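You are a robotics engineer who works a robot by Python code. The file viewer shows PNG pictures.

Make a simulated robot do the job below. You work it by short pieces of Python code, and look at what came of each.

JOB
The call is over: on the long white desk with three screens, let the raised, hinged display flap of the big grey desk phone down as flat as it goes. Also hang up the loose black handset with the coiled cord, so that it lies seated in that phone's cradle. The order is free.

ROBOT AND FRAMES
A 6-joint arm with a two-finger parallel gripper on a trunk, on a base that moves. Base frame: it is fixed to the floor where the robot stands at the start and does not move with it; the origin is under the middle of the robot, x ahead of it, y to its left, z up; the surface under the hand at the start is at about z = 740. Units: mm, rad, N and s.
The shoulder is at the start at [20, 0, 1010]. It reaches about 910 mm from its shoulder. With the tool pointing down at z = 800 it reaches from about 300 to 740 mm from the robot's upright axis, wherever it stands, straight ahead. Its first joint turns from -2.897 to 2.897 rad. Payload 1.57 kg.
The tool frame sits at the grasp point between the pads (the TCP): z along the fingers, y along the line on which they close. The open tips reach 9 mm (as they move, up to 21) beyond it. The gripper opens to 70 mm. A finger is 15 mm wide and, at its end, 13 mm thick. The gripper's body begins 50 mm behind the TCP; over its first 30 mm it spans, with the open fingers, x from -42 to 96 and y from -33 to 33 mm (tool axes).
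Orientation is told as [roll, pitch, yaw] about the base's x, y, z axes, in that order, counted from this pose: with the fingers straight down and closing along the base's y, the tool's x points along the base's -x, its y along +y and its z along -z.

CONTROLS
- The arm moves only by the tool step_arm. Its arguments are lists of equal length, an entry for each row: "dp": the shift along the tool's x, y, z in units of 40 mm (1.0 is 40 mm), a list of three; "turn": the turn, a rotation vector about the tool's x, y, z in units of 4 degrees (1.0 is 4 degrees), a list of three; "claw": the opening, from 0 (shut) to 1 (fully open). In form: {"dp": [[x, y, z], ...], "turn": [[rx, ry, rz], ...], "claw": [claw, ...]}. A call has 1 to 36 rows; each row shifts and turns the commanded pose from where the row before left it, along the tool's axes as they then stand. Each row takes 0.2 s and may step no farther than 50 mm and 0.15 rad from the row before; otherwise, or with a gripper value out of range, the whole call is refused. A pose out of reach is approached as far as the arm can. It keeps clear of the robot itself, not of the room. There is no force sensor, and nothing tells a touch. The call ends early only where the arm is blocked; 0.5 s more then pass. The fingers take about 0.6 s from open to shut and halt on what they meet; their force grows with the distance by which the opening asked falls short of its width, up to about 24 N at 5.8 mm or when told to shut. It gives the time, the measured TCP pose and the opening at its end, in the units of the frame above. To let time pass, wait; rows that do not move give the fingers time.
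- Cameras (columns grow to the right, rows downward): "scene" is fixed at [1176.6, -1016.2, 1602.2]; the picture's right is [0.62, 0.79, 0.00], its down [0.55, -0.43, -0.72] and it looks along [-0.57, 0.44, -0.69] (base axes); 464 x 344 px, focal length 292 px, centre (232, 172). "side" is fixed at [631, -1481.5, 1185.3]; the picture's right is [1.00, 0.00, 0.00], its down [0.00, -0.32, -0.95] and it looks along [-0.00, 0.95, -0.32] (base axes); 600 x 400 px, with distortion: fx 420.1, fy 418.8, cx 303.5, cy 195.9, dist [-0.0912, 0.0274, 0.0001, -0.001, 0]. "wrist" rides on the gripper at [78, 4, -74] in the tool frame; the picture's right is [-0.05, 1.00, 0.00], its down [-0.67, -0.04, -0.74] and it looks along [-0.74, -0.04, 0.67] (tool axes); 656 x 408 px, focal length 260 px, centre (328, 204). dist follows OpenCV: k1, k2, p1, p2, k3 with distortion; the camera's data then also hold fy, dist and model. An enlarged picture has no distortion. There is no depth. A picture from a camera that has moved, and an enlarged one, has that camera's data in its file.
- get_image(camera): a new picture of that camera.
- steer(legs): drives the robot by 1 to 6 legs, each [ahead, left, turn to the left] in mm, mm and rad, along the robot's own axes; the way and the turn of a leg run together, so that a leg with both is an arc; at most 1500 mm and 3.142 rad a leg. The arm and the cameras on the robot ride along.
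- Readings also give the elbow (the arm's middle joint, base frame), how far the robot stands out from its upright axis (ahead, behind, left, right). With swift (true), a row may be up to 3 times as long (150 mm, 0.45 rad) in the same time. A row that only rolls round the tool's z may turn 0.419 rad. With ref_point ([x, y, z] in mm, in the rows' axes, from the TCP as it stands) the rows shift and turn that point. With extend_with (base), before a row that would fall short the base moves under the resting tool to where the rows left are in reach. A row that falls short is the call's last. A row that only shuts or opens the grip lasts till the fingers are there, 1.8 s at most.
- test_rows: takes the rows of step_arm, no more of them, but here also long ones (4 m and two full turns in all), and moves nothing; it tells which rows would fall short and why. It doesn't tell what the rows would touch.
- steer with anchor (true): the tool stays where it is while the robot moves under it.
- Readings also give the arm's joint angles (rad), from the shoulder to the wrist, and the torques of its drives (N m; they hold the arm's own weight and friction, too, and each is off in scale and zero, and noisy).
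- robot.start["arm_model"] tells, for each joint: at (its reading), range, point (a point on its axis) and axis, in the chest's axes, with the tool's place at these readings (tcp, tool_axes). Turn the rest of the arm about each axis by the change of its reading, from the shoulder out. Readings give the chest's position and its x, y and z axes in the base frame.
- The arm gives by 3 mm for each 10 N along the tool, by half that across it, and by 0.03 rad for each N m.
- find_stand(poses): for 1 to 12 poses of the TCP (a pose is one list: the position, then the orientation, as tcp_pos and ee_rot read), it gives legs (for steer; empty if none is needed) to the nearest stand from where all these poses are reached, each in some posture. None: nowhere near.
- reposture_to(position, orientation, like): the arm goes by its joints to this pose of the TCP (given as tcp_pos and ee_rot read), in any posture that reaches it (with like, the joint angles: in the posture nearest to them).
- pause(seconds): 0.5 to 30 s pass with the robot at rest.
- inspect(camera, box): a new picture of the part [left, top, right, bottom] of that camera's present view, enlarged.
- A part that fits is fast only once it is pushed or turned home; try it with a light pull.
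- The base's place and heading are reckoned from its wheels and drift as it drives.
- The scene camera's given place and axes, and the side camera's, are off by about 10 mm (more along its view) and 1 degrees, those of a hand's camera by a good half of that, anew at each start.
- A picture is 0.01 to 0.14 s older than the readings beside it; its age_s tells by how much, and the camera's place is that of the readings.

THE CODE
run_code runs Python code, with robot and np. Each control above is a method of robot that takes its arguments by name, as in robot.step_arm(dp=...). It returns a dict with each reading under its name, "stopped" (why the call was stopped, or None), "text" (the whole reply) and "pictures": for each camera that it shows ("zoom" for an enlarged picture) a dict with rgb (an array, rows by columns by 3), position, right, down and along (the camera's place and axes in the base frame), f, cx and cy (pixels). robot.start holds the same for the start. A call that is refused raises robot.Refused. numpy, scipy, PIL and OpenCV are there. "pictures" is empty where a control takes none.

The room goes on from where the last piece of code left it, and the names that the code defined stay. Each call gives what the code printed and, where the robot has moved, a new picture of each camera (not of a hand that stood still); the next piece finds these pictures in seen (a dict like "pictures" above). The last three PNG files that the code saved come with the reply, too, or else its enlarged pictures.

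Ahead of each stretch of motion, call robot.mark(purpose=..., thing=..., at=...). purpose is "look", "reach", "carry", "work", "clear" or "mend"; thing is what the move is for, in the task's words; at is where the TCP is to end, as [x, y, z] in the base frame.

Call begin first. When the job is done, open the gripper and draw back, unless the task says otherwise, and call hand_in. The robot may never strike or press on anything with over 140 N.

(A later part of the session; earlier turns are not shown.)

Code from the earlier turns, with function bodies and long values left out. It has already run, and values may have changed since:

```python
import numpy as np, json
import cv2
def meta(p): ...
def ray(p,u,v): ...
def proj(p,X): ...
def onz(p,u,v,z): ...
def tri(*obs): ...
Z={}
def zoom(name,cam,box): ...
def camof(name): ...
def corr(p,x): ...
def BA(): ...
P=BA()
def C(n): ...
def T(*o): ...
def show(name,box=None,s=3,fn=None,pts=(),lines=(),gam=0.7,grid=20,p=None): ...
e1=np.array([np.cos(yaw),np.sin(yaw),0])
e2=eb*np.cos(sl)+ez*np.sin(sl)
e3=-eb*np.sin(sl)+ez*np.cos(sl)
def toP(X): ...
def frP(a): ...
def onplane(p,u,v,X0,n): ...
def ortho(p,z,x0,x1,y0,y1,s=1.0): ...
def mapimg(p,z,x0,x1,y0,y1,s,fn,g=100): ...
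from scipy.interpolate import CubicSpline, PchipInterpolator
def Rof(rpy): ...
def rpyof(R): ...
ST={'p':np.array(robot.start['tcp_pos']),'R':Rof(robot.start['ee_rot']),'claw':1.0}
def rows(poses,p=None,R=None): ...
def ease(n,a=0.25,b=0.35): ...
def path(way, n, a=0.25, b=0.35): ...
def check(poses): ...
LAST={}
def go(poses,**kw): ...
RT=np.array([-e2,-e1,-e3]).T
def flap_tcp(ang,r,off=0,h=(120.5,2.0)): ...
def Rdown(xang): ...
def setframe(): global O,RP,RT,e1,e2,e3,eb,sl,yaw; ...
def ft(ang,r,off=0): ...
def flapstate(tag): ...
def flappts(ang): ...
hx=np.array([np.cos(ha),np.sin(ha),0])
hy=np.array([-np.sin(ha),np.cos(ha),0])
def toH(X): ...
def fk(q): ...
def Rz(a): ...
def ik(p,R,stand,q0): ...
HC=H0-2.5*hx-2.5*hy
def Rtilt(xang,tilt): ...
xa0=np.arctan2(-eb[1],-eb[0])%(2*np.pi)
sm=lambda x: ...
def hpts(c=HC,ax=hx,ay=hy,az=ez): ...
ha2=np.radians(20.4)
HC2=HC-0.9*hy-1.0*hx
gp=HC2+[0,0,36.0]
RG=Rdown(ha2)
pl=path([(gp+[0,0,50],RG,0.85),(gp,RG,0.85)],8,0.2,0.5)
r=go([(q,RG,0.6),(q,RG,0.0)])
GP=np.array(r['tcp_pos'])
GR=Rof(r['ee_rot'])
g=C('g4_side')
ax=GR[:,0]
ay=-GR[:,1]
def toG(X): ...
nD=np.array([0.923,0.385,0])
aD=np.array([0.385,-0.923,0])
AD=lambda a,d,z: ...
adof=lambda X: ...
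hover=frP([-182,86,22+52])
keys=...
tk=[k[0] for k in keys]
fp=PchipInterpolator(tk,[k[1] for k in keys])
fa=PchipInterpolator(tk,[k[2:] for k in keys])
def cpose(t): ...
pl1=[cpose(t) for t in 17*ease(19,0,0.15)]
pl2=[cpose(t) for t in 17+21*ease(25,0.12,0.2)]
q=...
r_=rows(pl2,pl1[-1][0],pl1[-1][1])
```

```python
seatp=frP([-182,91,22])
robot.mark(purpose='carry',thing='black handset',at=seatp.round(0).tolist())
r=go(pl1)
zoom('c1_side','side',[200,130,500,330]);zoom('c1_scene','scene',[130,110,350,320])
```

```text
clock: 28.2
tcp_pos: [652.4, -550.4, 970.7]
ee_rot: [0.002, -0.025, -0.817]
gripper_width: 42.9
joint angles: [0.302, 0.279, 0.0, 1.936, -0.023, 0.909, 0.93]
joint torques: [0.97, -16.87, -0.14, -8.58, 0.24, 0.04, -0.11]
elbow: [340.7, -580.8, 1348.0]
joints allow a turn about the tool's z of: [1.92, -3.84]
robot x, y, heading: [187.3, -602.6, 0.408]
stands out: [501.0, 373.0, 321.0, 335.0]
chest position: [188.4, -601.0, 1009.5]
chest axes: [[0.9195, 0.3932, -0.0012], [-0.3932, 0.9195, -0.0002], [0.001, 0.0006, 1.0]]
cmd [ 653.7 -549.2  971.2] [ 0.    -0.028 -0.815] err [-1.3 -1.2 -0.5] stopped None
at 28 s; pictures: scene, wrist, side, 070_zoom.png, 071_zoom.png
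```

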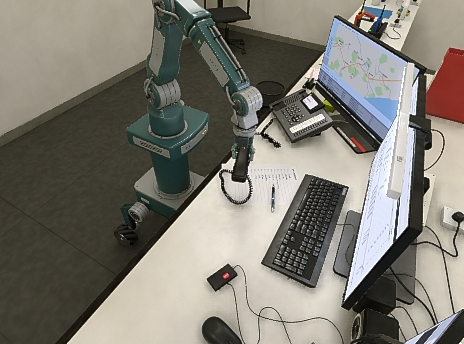

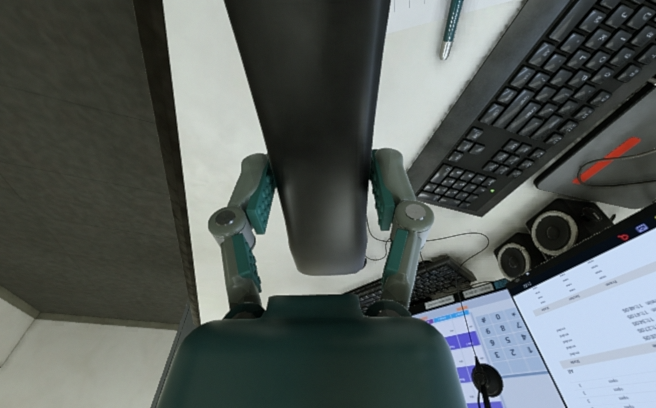

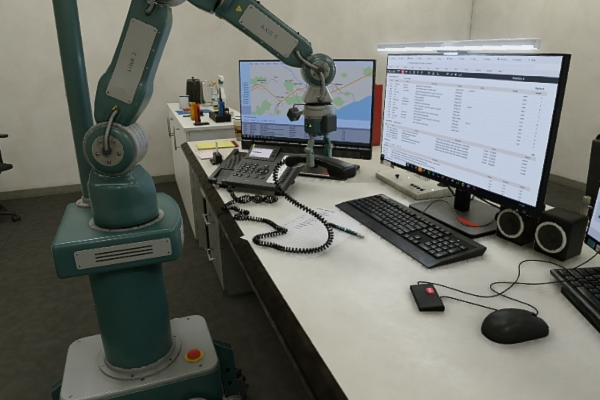

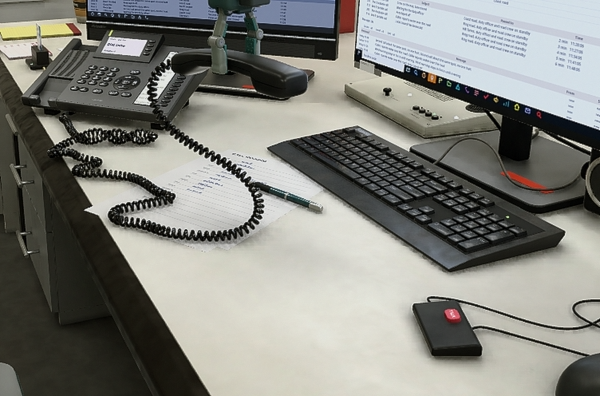

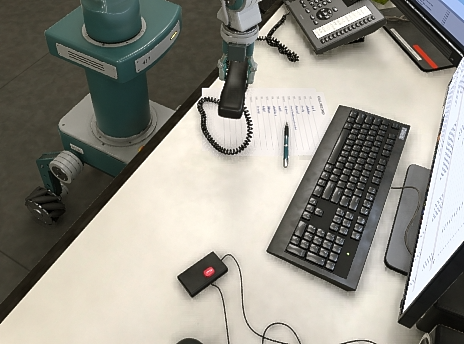

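```python
Z['c1_side']=Z['c1_side'];
side_c=[(152,92),(160,117),(185,140),(215,157),(243,176),(258,198),(256,218),(238,233),(205,237),(170,232),(135,222),(114,215)]
sc_c=np.array([(243,100),(249,120),(249,135),(243,148),(232,153),(219,148),(208,136),(203,120),(201,106),(206,99)],float)
dense=np.array([np.interp(np.linspace(0,9,200),np.arange(10),sc_c[:,i]) for i in (0,1)]).T
a_,b_=C('c1_side'),C('c1_scene')
for u,v in side_c[3:]:
    rs=[tri((a_,u,v),(b_,x,y)) for x,y in dense]
    e=np.array([r_[1][0] for r_ in rs]);ii=[i for i in range(200) if e[i]<4 and e[i]==e[max(0,i-15):i+15].min()]
    print((u,v),[(adof(rs[i][0]).tolist(),float(e[i])) for i in ii])
print('pen',adof(P['pentip']),adof(P['penend']),proj(b_,P['pentip']),proj(b_,P['penend']))
```

```text
(215, 157) [([695.0, 173.0, 819.0], 0.3), ([807.0, 126.0, 864.0], 0.0)]
(243, 176) [([725.0, 199.0, 800.0], 0.3), ([829.0, 151.0, 845.0], 0.0)]
(258, 198) [([754.0, 208.0, 778.0], 0.1), ([824.0, 173.0, 812.0], 0.2)]
(256, 218) [([769.0, 198.0, 758.0], 0.0), ([794.0, 186.0, 771.0], 0.0)]
(238, 233) [([730.0, 191.0, 721.0], 0.2), ([776.0, 170.0, 745.0], 0.1)]
(205, 237) [([658.0, 173.0, 686.0], 0.3), ([765.0, 130.0, 743.0], 0.1)]
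(170, 232) [([597.0, 142.0, 673.0], 0.5), ([739.0, 93.0, 745.0], 0.2)]
(135, 222) [([551.0, 103.0, 676.0], 0.2), ([699.0, 59.0, 748.0], 0.2)]
(114, 215) [([657.0, 43.0, 742.0], 0.1)]
pen [622. 251. 744.] [748. 310. 744.] [285.741 121.618] [287.193 167.528]
at 28 s; pictures: none, as the robot has not moved
```

```python
pl2b=[]
for i,(q,Q,c_) in enumerate(pl2):
    w_=sm(i/6)*(1-sm((i-12)/9)); pl2b.append((q-18*w_*nD+[0,0,6*w_],Q,c_))
check(pl2b)
r=go(pl2b)
Z['s1_wr']=robot.get_image(camera='wrist')['pictures']['wrist']
zoom('s1_side','side',[190,110,320,197]);zoom('s1_scene','scene',[258,72,336,130])
```

```text
rows 25 max step 37.7 max turn 0.147
every row is in reach
clock: 33.9
tcp_pos: [336.3, 8.2, 879.4]
ee_rot: [-0.002, -0.377, 1.167]
gripper_width: 42.9
joint angles: [-0.976, 0.661, 0.0, 1.646, -0.176, 0.469, 0.358]
joint torques: [0.92, -24.24, -0.57, -8.7, 0.09, -0.41, -0.04]
elbow: [251.7, -347.5, 1273.4]
joints allow a turn about the tool's z of: [2.618, -3.316]
robot x, y, heading: [187.3, -602.6, 0.408]
stands out: [410.0, 374.0, 535.0, 334.0]
chest position: [187.1, -597.3, 1008.6]
chest axes: [[0.9195, 0.3932, -0.001], [-0.3932, 0.9195, -0.0027], [-0.0001, 0.0029, 1.0]]
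cmd [336.2   6.8 881.9] [ 0.    -0.384  1.168] err [ 0.1  1.4 -2.5] stopped None
at 34 s; pictures: scene, wrist, side, 076_zoom.png, 077_zoom.png
```

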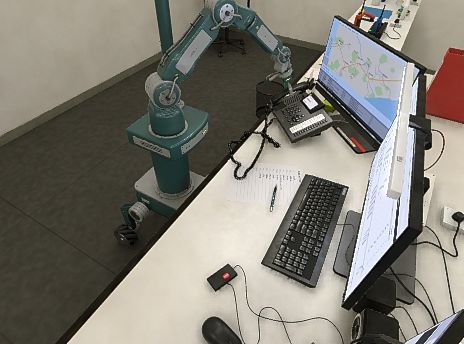

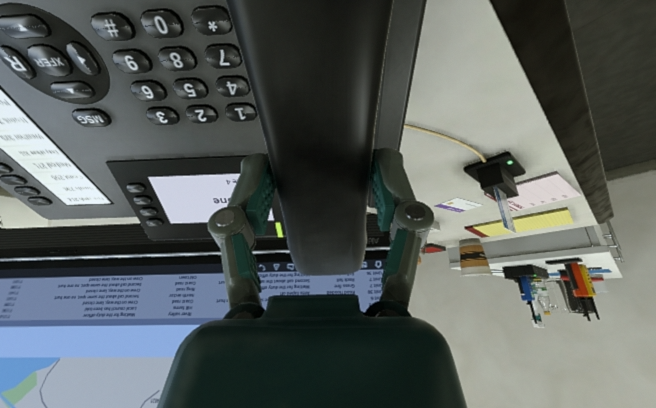

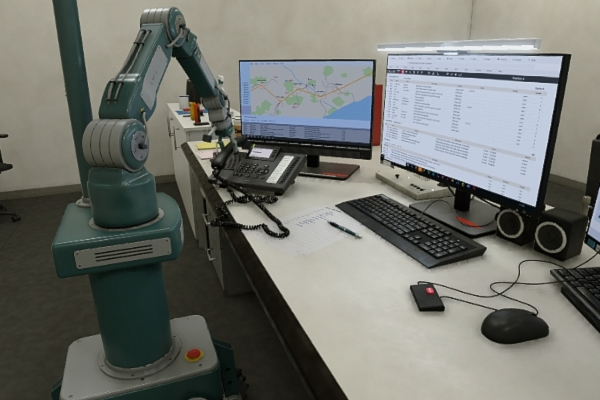

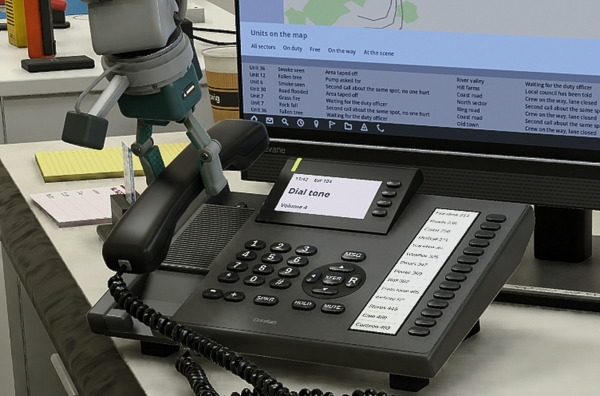

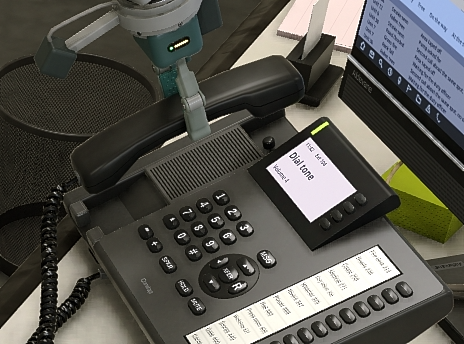

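```python
zoom('p2_scene','scene',[210,130,330,220]);zoom('p2_side','side',[200,175,380,295])
show('p2_scene',None,2.4,pts=[P[k] for k in ['pentip','penend','papC','papD','papc']]);
tcp=np.array(LAST['tcp_pos']);Rc=Rof(LAST['ee_rot'])
def held(tcp,Rc,dx=1.0): 
    return hpts(tcp+Rc@[dx,0,36.6],Rc[:,0],-Rc[:,1],-Rc[:,2])+[tcp+Rc@[99+dx,0,24.5]]
fx=[P[k] for k in ['flapBL','flapBR','hook','l1','l2','l3','l4','key1','mute','railBackL','railBackR','railFrontL','grilleFL','stopL_backR','stopR_backL']]
show('s1_side',[70,100,330,370],4,pts=fx+held(tcp,Rc),gam=0.55);show('s1_scene',[50,40,330,260],4,pts=fx+held(tcp,Rc),gam=0.55)
print(toP(tcp))
```

```text
[-182.4   86.3   71.2]
at 34 s; pictures: p2_scene_v.png, s1_side_v.png, s1_scene_v.png
```

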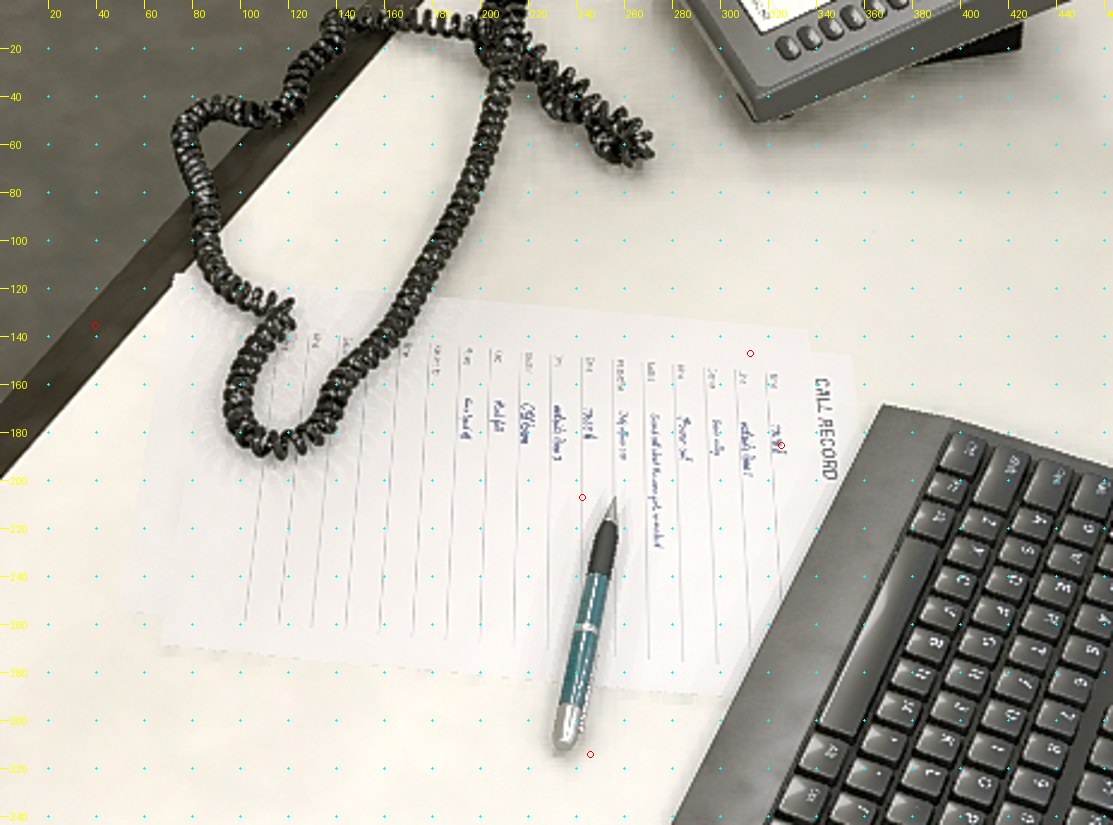

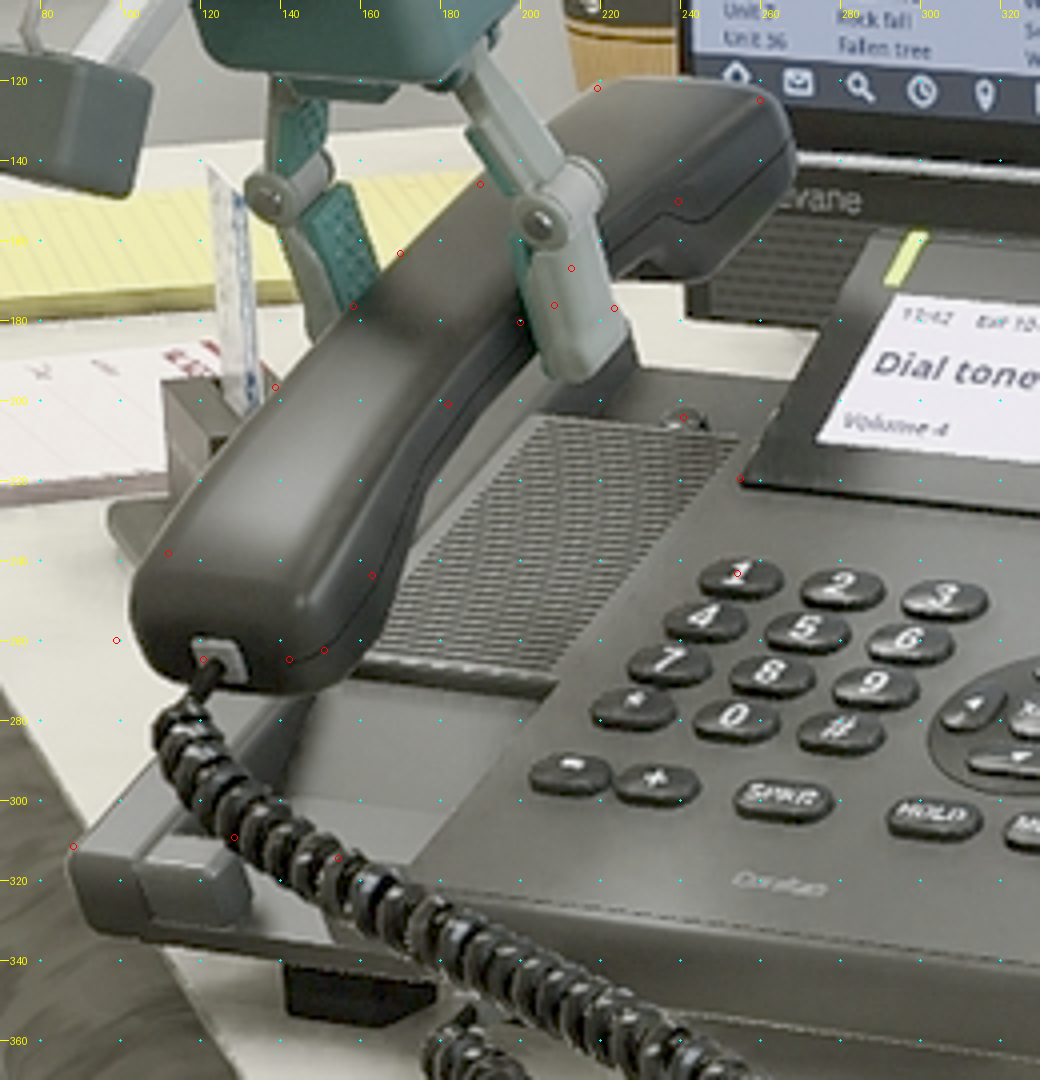

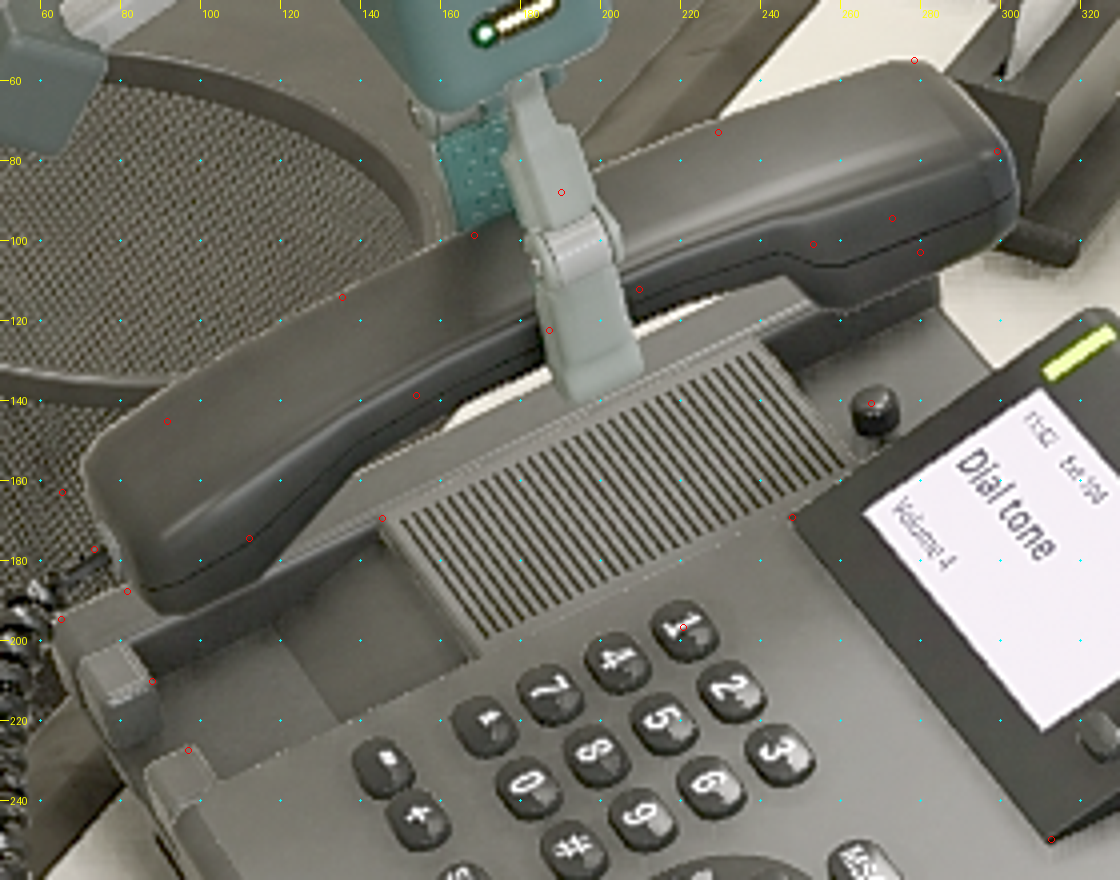

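```python
p2=C('p2_scene')
def paper(p2,obs):
    N={k:onz(p2,u,v,P[k][2]) for k,(u,v) in obs.items()}
    for k in N: print(k,(N[k]-P[k]).round(0),round(np.linalg.norm(N[k]-P[k])))
    ang=lambda d:np.degrees(np.arctan2(d[1],d[0]))
    print('paper turn',ang(N['papD']-N['papc'])-ang(P['papD']-P['papc']),'pen turn',ang(N['pentip']-N['penend'])-ang(P['pentip']-P['penend']))
paper(p2,{'papC':(342,158),'papD':(346,198),'papc':(72,114),'pentip':(256,207),'penend':(234,312)})
for k,o in {'plug':[('s1_side',124.5,265),('s1_scene',78,181)],'earkink':[('s1_side',234,154),('s1_scene',247,103)],'earbot':[('s1_side',244,170),('s1_scene',259,117)],'earseam':[('s1_side',243,156),('s1_scene',258,106)],'earcorner':[('s1_side',268,136),('s1_scene',303,90)],'mouthkink':[('s1_side',176,216),('s1_scene',138,158)],'mouthcorner':[('s1_side',149,263),('s1_scene',89,187)]}.items():
    X,e=T(*o);print(k,toP(X),e)
# wrist camera pose against the phone
w=C('s1_wr')
for k,(u,v) in {'flapBR':(107,162),'l4':(110,205),'l3':(67,205),'key1':(242,112)}.items(): print(k,proj(w,P[k]).round(1),(u,v))
show('s1_wr',[40,0,460,280],2.8,pts=fx+[frP([x,y,0]) for x in (-211,-227.5,-153) for y in (60,80,100,120,140)],gam=0.6)
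```

```text
papC [31. 14.  0.] 34
papD [26.  4.  0.] 26
papc [-7. 50.  0.] 51
pentip [ 8. 11.  0.] 14
penend [-9. -7.  0.] 12
paper turn -10.275631107941678 pen turn -10.332278618444207
plug [-180.6  -11.6   44.9] [1.1, 1.1]
earkink [-161.4  136.6   55.2] [0.2, 0.2]
earbot [-162.   144.2   35.2] [0.5, 0.5]
earseam [-159.   144.3   48.8] [0.2, 0.2]
earcorner [-157.2  183.1   44.6] [0.4, 0.4]
mouthkink [-156.3   37.    59.5] [2.2, 2.2]
mouthcorner [-160.3   -8.    48. ] [0.4, 0.4]
flapBR [110.3 162.8] (107, 162)
l4 [117.3 202.8] (110, 205)
l3 [ 71.5 205.1] (67, 205)
key1 [241.3 114.4] (242, 112)
at 34 s; pictures: s1_wr_v.png
```

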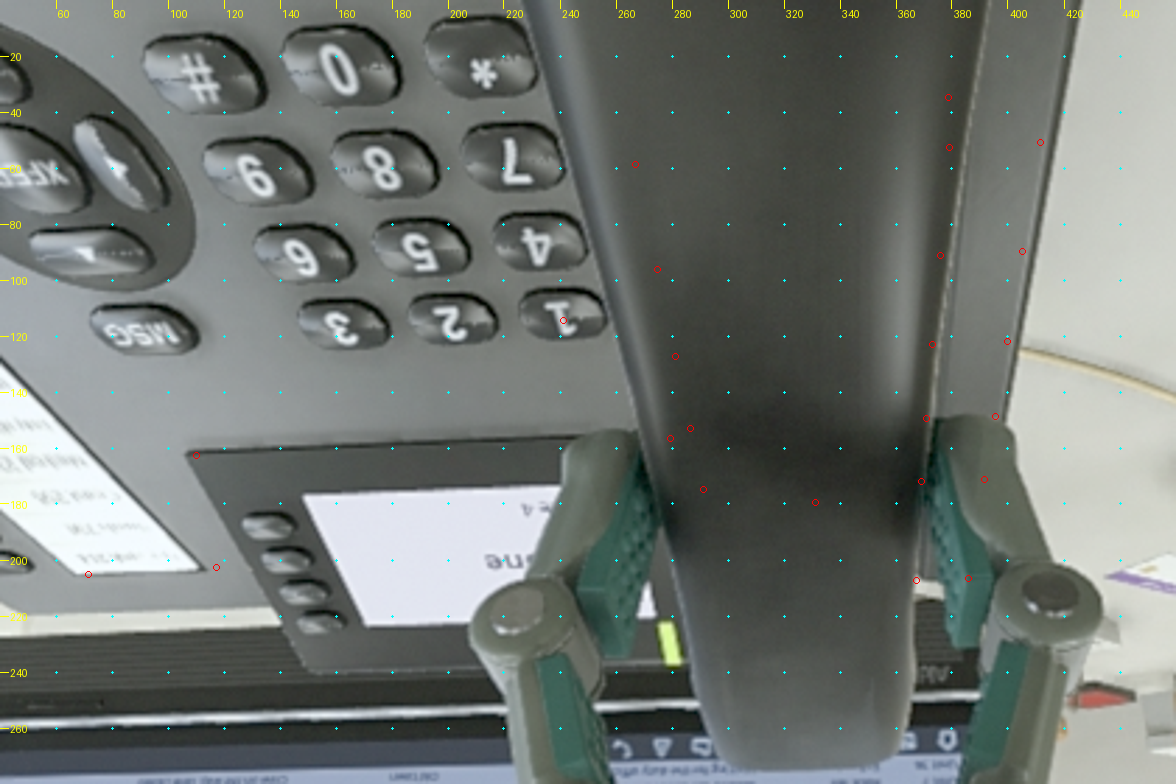

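```python
p0=ST['p'].copy()
pl=path([(p0+4*e2-0.6*e1-20*e3,RT,0),(p0+4*e2-0.6*e1-48.5*e3,RT,0)],8,0.2,0.6)
robot.mark(purpose='carry',thing='black handset',at=pl[-1][0].round(0).tolist())
r=go(pl)
print(toP(r['tcp_pos']))
zoom('s2_side','side',[195,125,295,191]);zoom('s2_scene','scene',[258,72,336,130]);Z['s2_wr']=robot.get_image(camera='wrist')['pictures']['wrist']
show('s2_side',[50,70,380,370],3.4,pts=fx,gam=0.55);show('s2_scene',[50,60,340,270],4,pts=fx,gam=0.55)
```

```text
clock: 35.7
tcp_pos: [344.0, 28.2, 839.4]
ee_rot: [-0.006, -0.39, 1.167]
gripper_width: 42.9
joint angles: [-0.972, 0.775, 0.0, 1.576, -0.209, 0.414, 0.386]
joint torques: [-0.68, -21.5, -0.59, -6.43, 0.31, 0.15, -0.07]
elbow: [259.9, -319.0, 1244.3]
joints allow a turn about the tool's z of: [2.618, -3.316]
robot x, y, heading: [187.3, -602.5, 0.406]
stands out: [424.0, 374.0, 550.0, 334.0]
chest position: [187.1, -597.3, 1008.6]
chest axes: [[0.9195, 0.3931, -0.001], [-0.3931, 0.9195, -0.0027], [-0.0002, 0.0028, 1.0]]
cmd [344.2  27.2 838.4] [ 0.    -0.384  1.168] err [-0.2  1.   1. ] stopped None
[-183.2   91.2   26.1]
at 36 s; pictures: scene, wrist, side, s2_side_v.png, s2_scene_v.png
```

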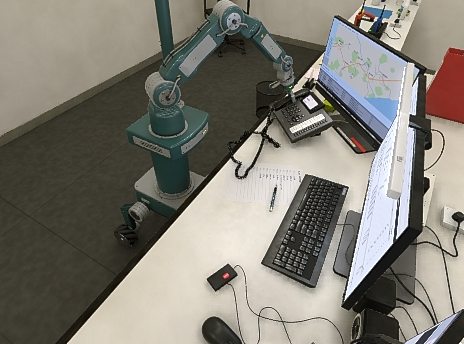

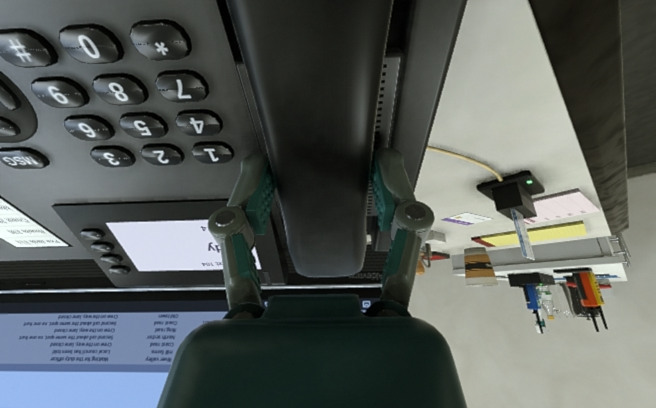

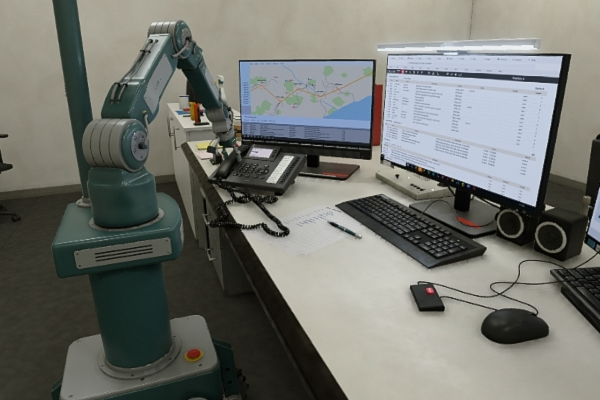

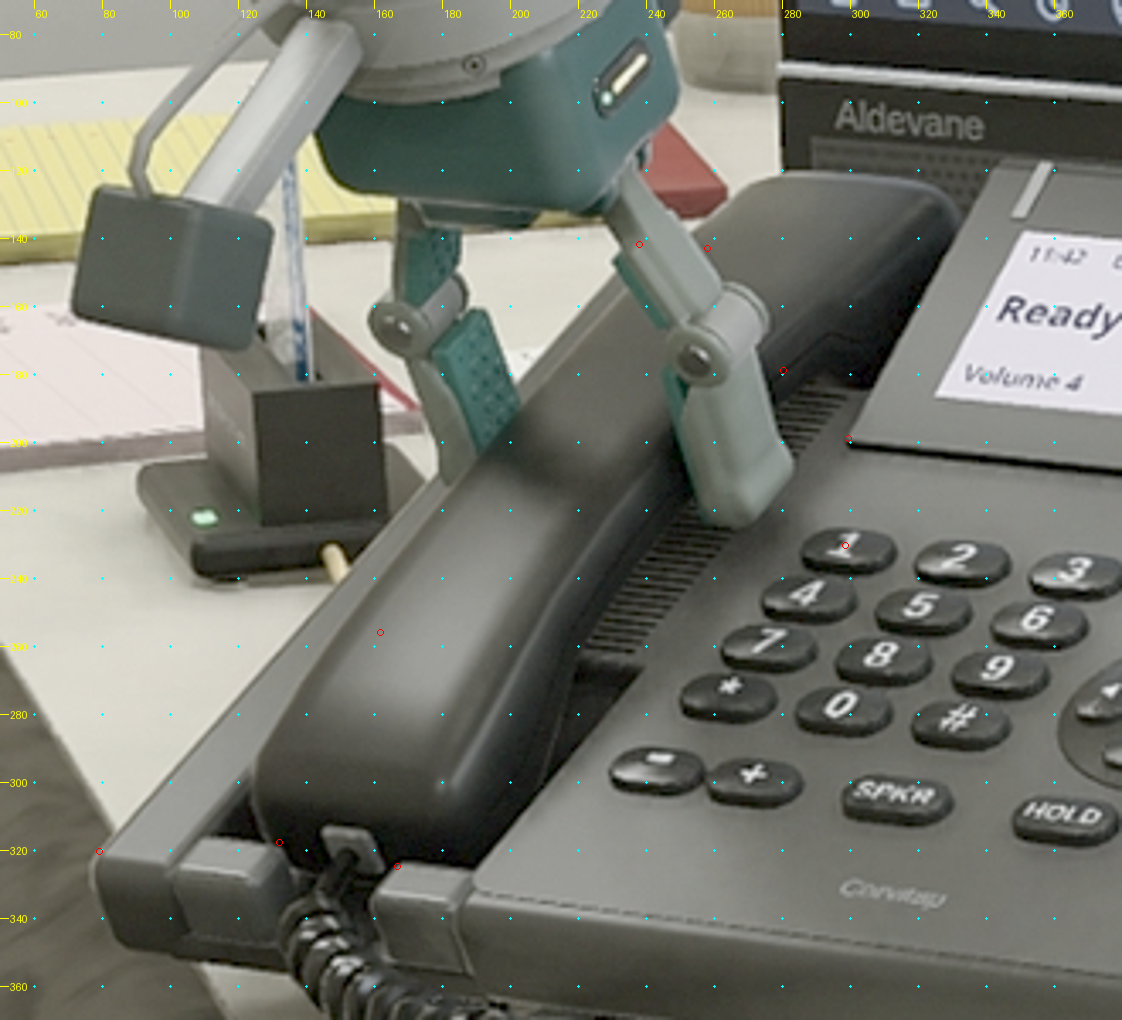

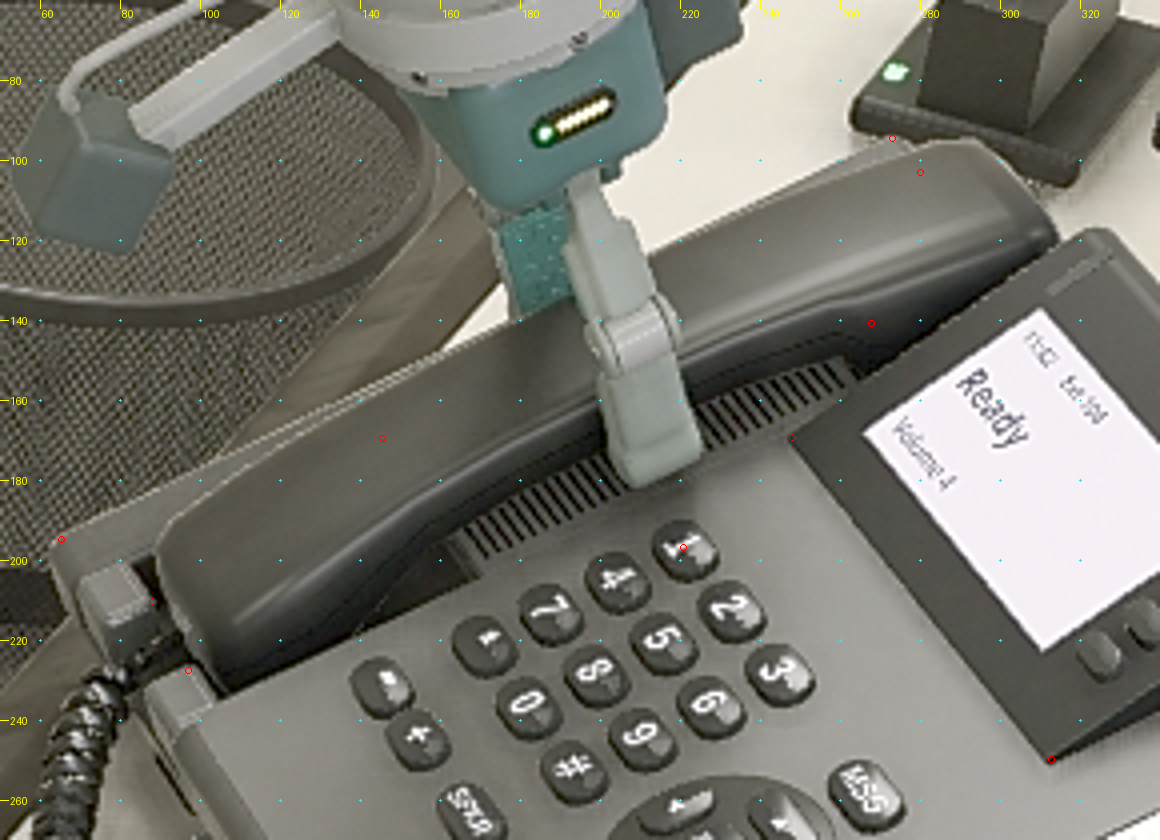

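```python
for k,o in {'plug':[('s2_side',154,320),('s2_scene',96,216)],'earkink':[('s2_side',289,169),('s2_scene',260,145)],'earcorner':[('s2_side',331,134),('s2_scene',313,121)]}.items():
    X,e=T(*o);print(k,toP(X),e)
t2=np.array(LAST['tcp_pos']);R2=Rof(LAST['ee_rot'])
for nm,X in {'plug':[-180.6,-11.6,44.9],'earbot':[-162,144.2,35.2]}.items():
    print(nm,toP(t2+R2@Rc.T@(frP(X)-tcp)))
```

```text
plug [-182.5   -5.9   -2.3] [1.3, 1.3]
earkink [-162.7  140.1    9.5] [1.3, 1.3]
earcorner [-159.   187.2    8. ] [1.1, 1.1]
plug [-181.2   -6.4   -1.5]
earbot [-162.6  149.5   -9.1]
at 36 s; pictures: none, as the robot has not moved
```

```python
p0=ST['p'].copy();away=p0+150*e3-25*e2
robot.mark(purpose='clear',thing='black handset',at=away.round(0).tolist())
pl=[(p0+1.5*e3,RT,0.66),(p0+2.5*e3,RT,0.85),(p0+3*e3,RT,0.85)]
for k,s_ in enumerate(ease(8,0.4,0.35)):
    pl.append((p0+(3+147*s_)*e3-25*sm((s_-0.3)/0.7)*e2,RT,0.85+0.15*sm((s_-0.1)/0.4)))
check(pl)
r=go(pl)
zoom('e_side','side',[195,125,295,191]);zoom('e_scene','scene',[258,72,336,130]);zoom('e_wr','wrist',[180,0,460,175])
show('e_side',[50,70,550,390],2.3,pts=fx,gam=0.55);show('e_scene',[50,60,420,300],3.1,pts=fx,gam=0.55);show('e_wr',None,1.7,gam=0.55)
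```

```text
rows 11 max step 28.8 max turn 0.0
every row is in reach
clock: 38.2
tcp_pos: [312.0, -45.4, 966.1]
ee_rot: [-0.003, -0.381, 1.165]
gripper_width: 69.7
joint angles: [-1.007, 0.401, 0.0, 1.806, -0.175, 0.569, 0.375]
joint torques: [0.92, -18.56, -0.32, -8.81, 0.15, -0.26, -0.14]
elbow: [234.6, -421.2, 1326.7]
joints allow a turn about the tool's z of: [2.618, -3.316]
robot x, y, heading: [187.3, -602.6, 0.406]
stands out: [373.0, 374.0, 504.0, 334.0]
chest position: [188.1, -597.1, 1010.1]
chest axes: [[0.9195, 0.3931, -0.0007], [-0.3931, 0.9195, -0.0022], [-0.0002, 0.0023, 1.0]]
cmd [313.1 -45.9 968.1] [-0.    -0.384  1.168] err [-1.1  0.5 -2. ] stopped None
at 38 s; pictures: scene, wrist, side, e_side_v.png, e_scene_v.png, e_wr_v.png
```

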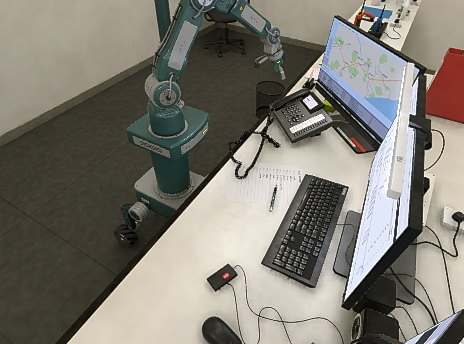

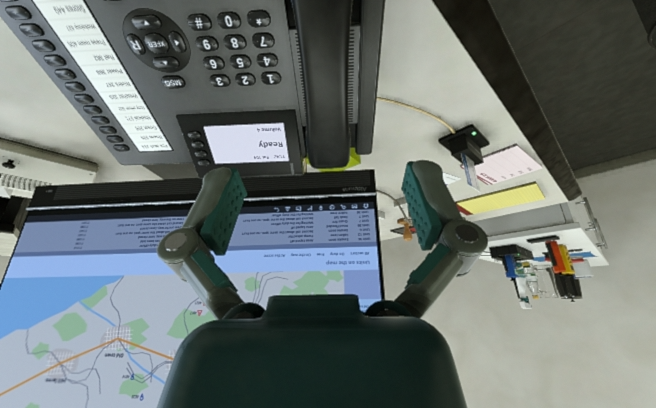

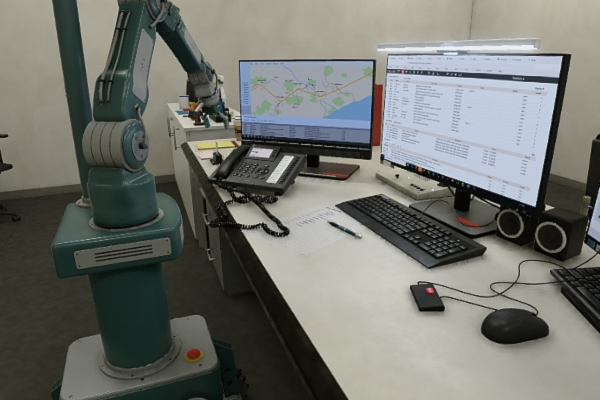

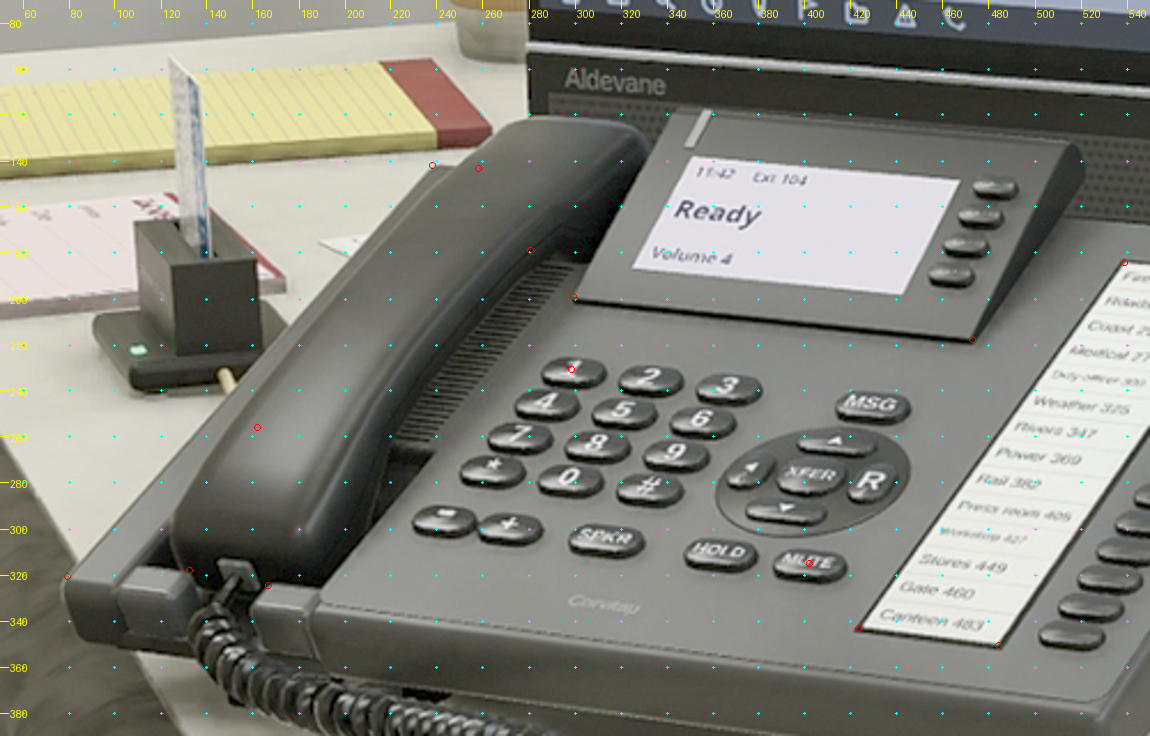

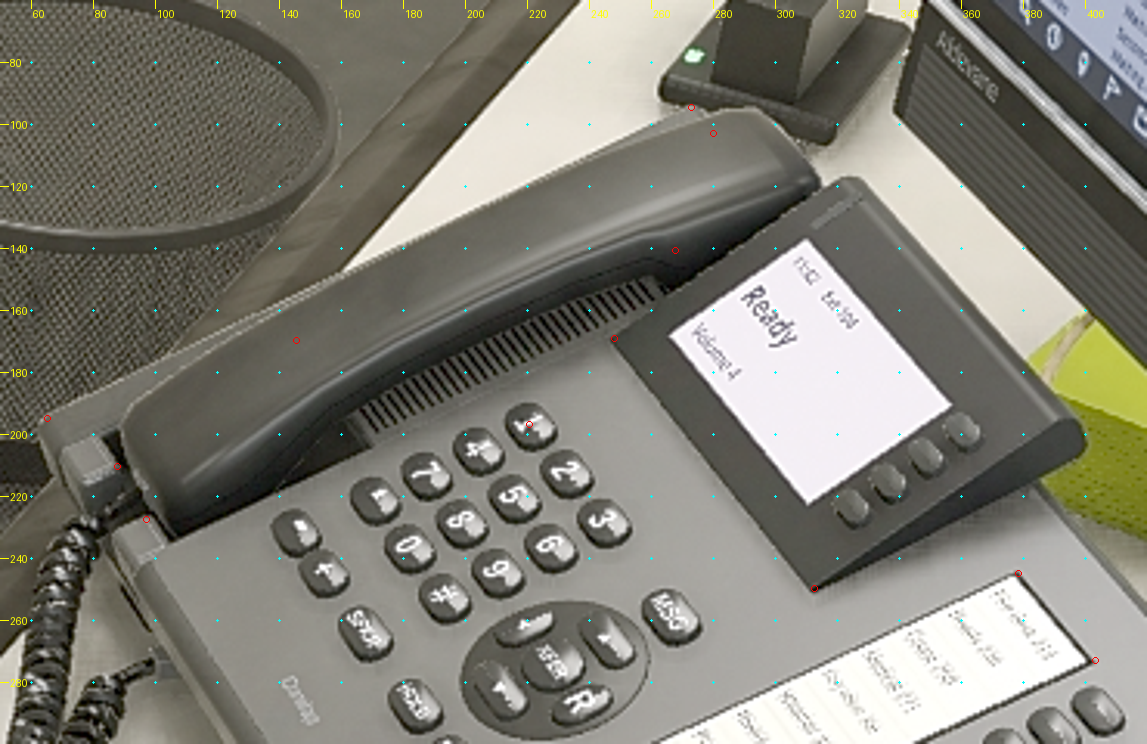

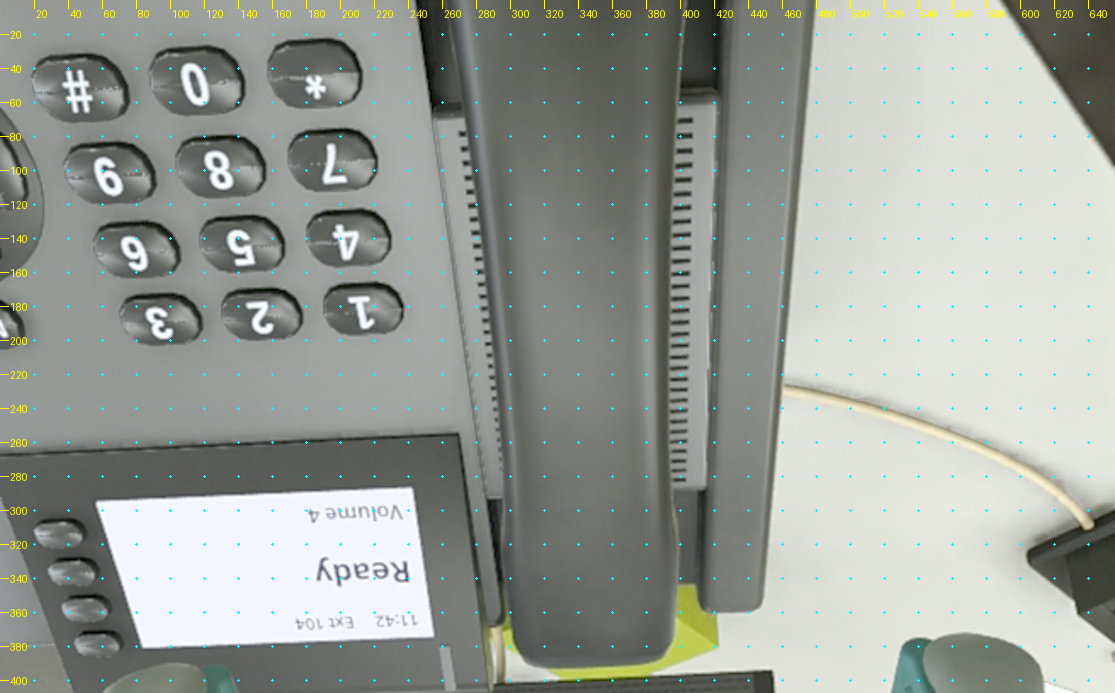

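```python
zoom('p3_scene','scene',[210,130,330,220])
robot.pause(seconds=2)
zoom('p4_scene','scene',[210,130,330,220]);zoom('e2_side','side',[195,125,295,191])
for a_,b_ in (('p2_scene','p4_scene'),('p3_scene','p4_scene'),('e_side','e2_side')):
    A,B=[cv2.GaussianBlur(cv2.cvtColor(Z[n]['rgb'],cv2.COLOR_RGB2GRAY),(5,5),0).astype(float) for n in (a_,b_)]
    print(a_,b_,(np.abs(A-B)>30).mean())
for o in ([('e_side',350.5,137.5),('e_scene',310.3,136.7)],[('e_side',467,148),('e_scene',357,190.5)]): print('screen top',toP(T(*o)[0]))
p4=C('p4_scene')
show('p4_scene',None,2.4,pts=[P[k] for k in ['pentip','penend','papC','papD','papc']])
old=C('p_scene')
print('old corners',[onz(old,u,v,740.5).round(0) for u,v in [(47,71),(386,71),(58,263)]])
show('e2_side',None,1.8,gam=0.6,grid=0)
```

```text
p2_scene p4_scene 0.01647077987169206
p3_scene p4_scene 0.0
e_side e2_side 3.787878787878788e-05
screen top [-135.1  174.2   15.1]
screen top [-51.  174.2  14.9]
old corners [array([ 455., -496.,  741.]), array([ 645., -243.,  740.]), array([ 642., -622.,  740.])]
at 40 s; pictures: scene, wrist, side, p4_scene_v.png, e2_side_v.png
```

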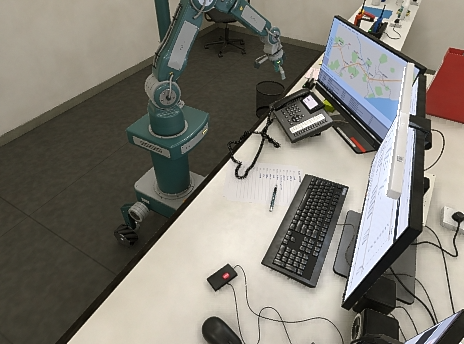

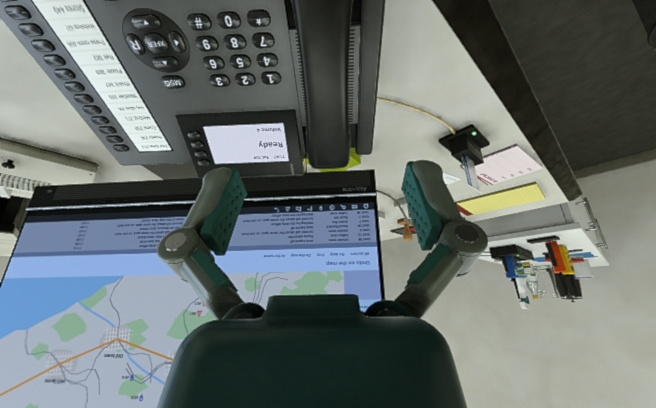

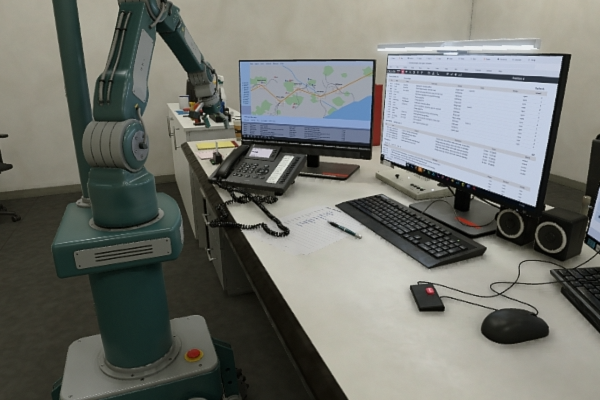

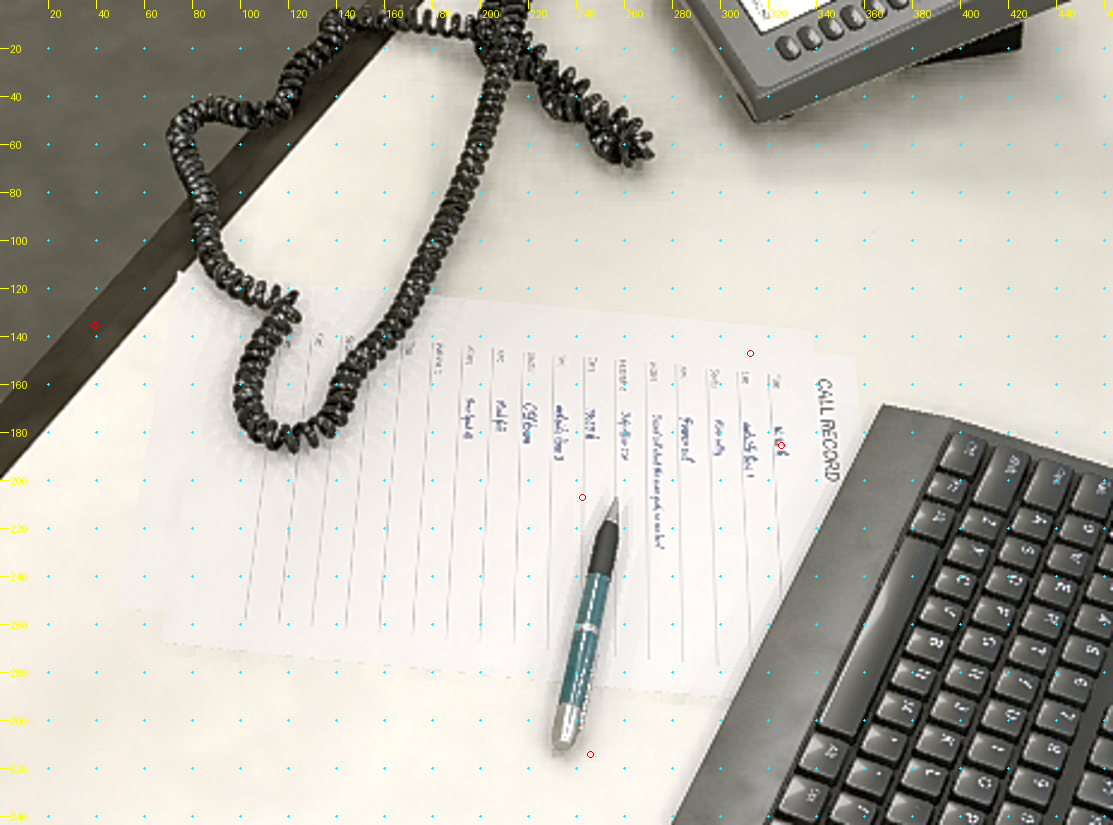

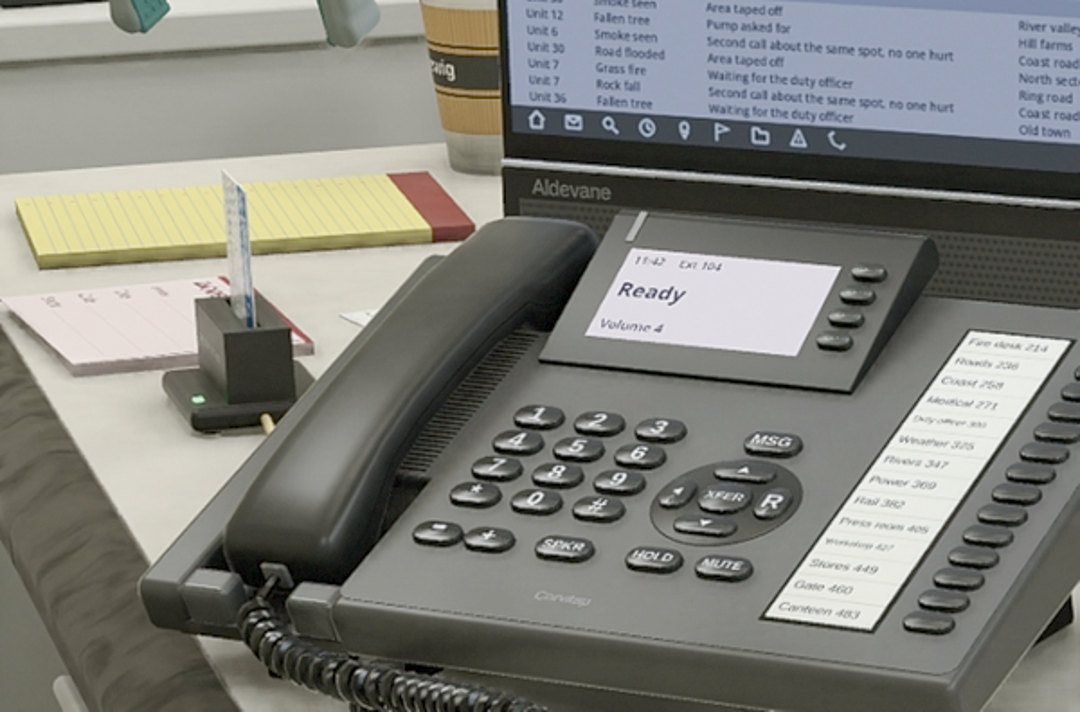

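Request:
hand_in()

```text
Handed in.
```

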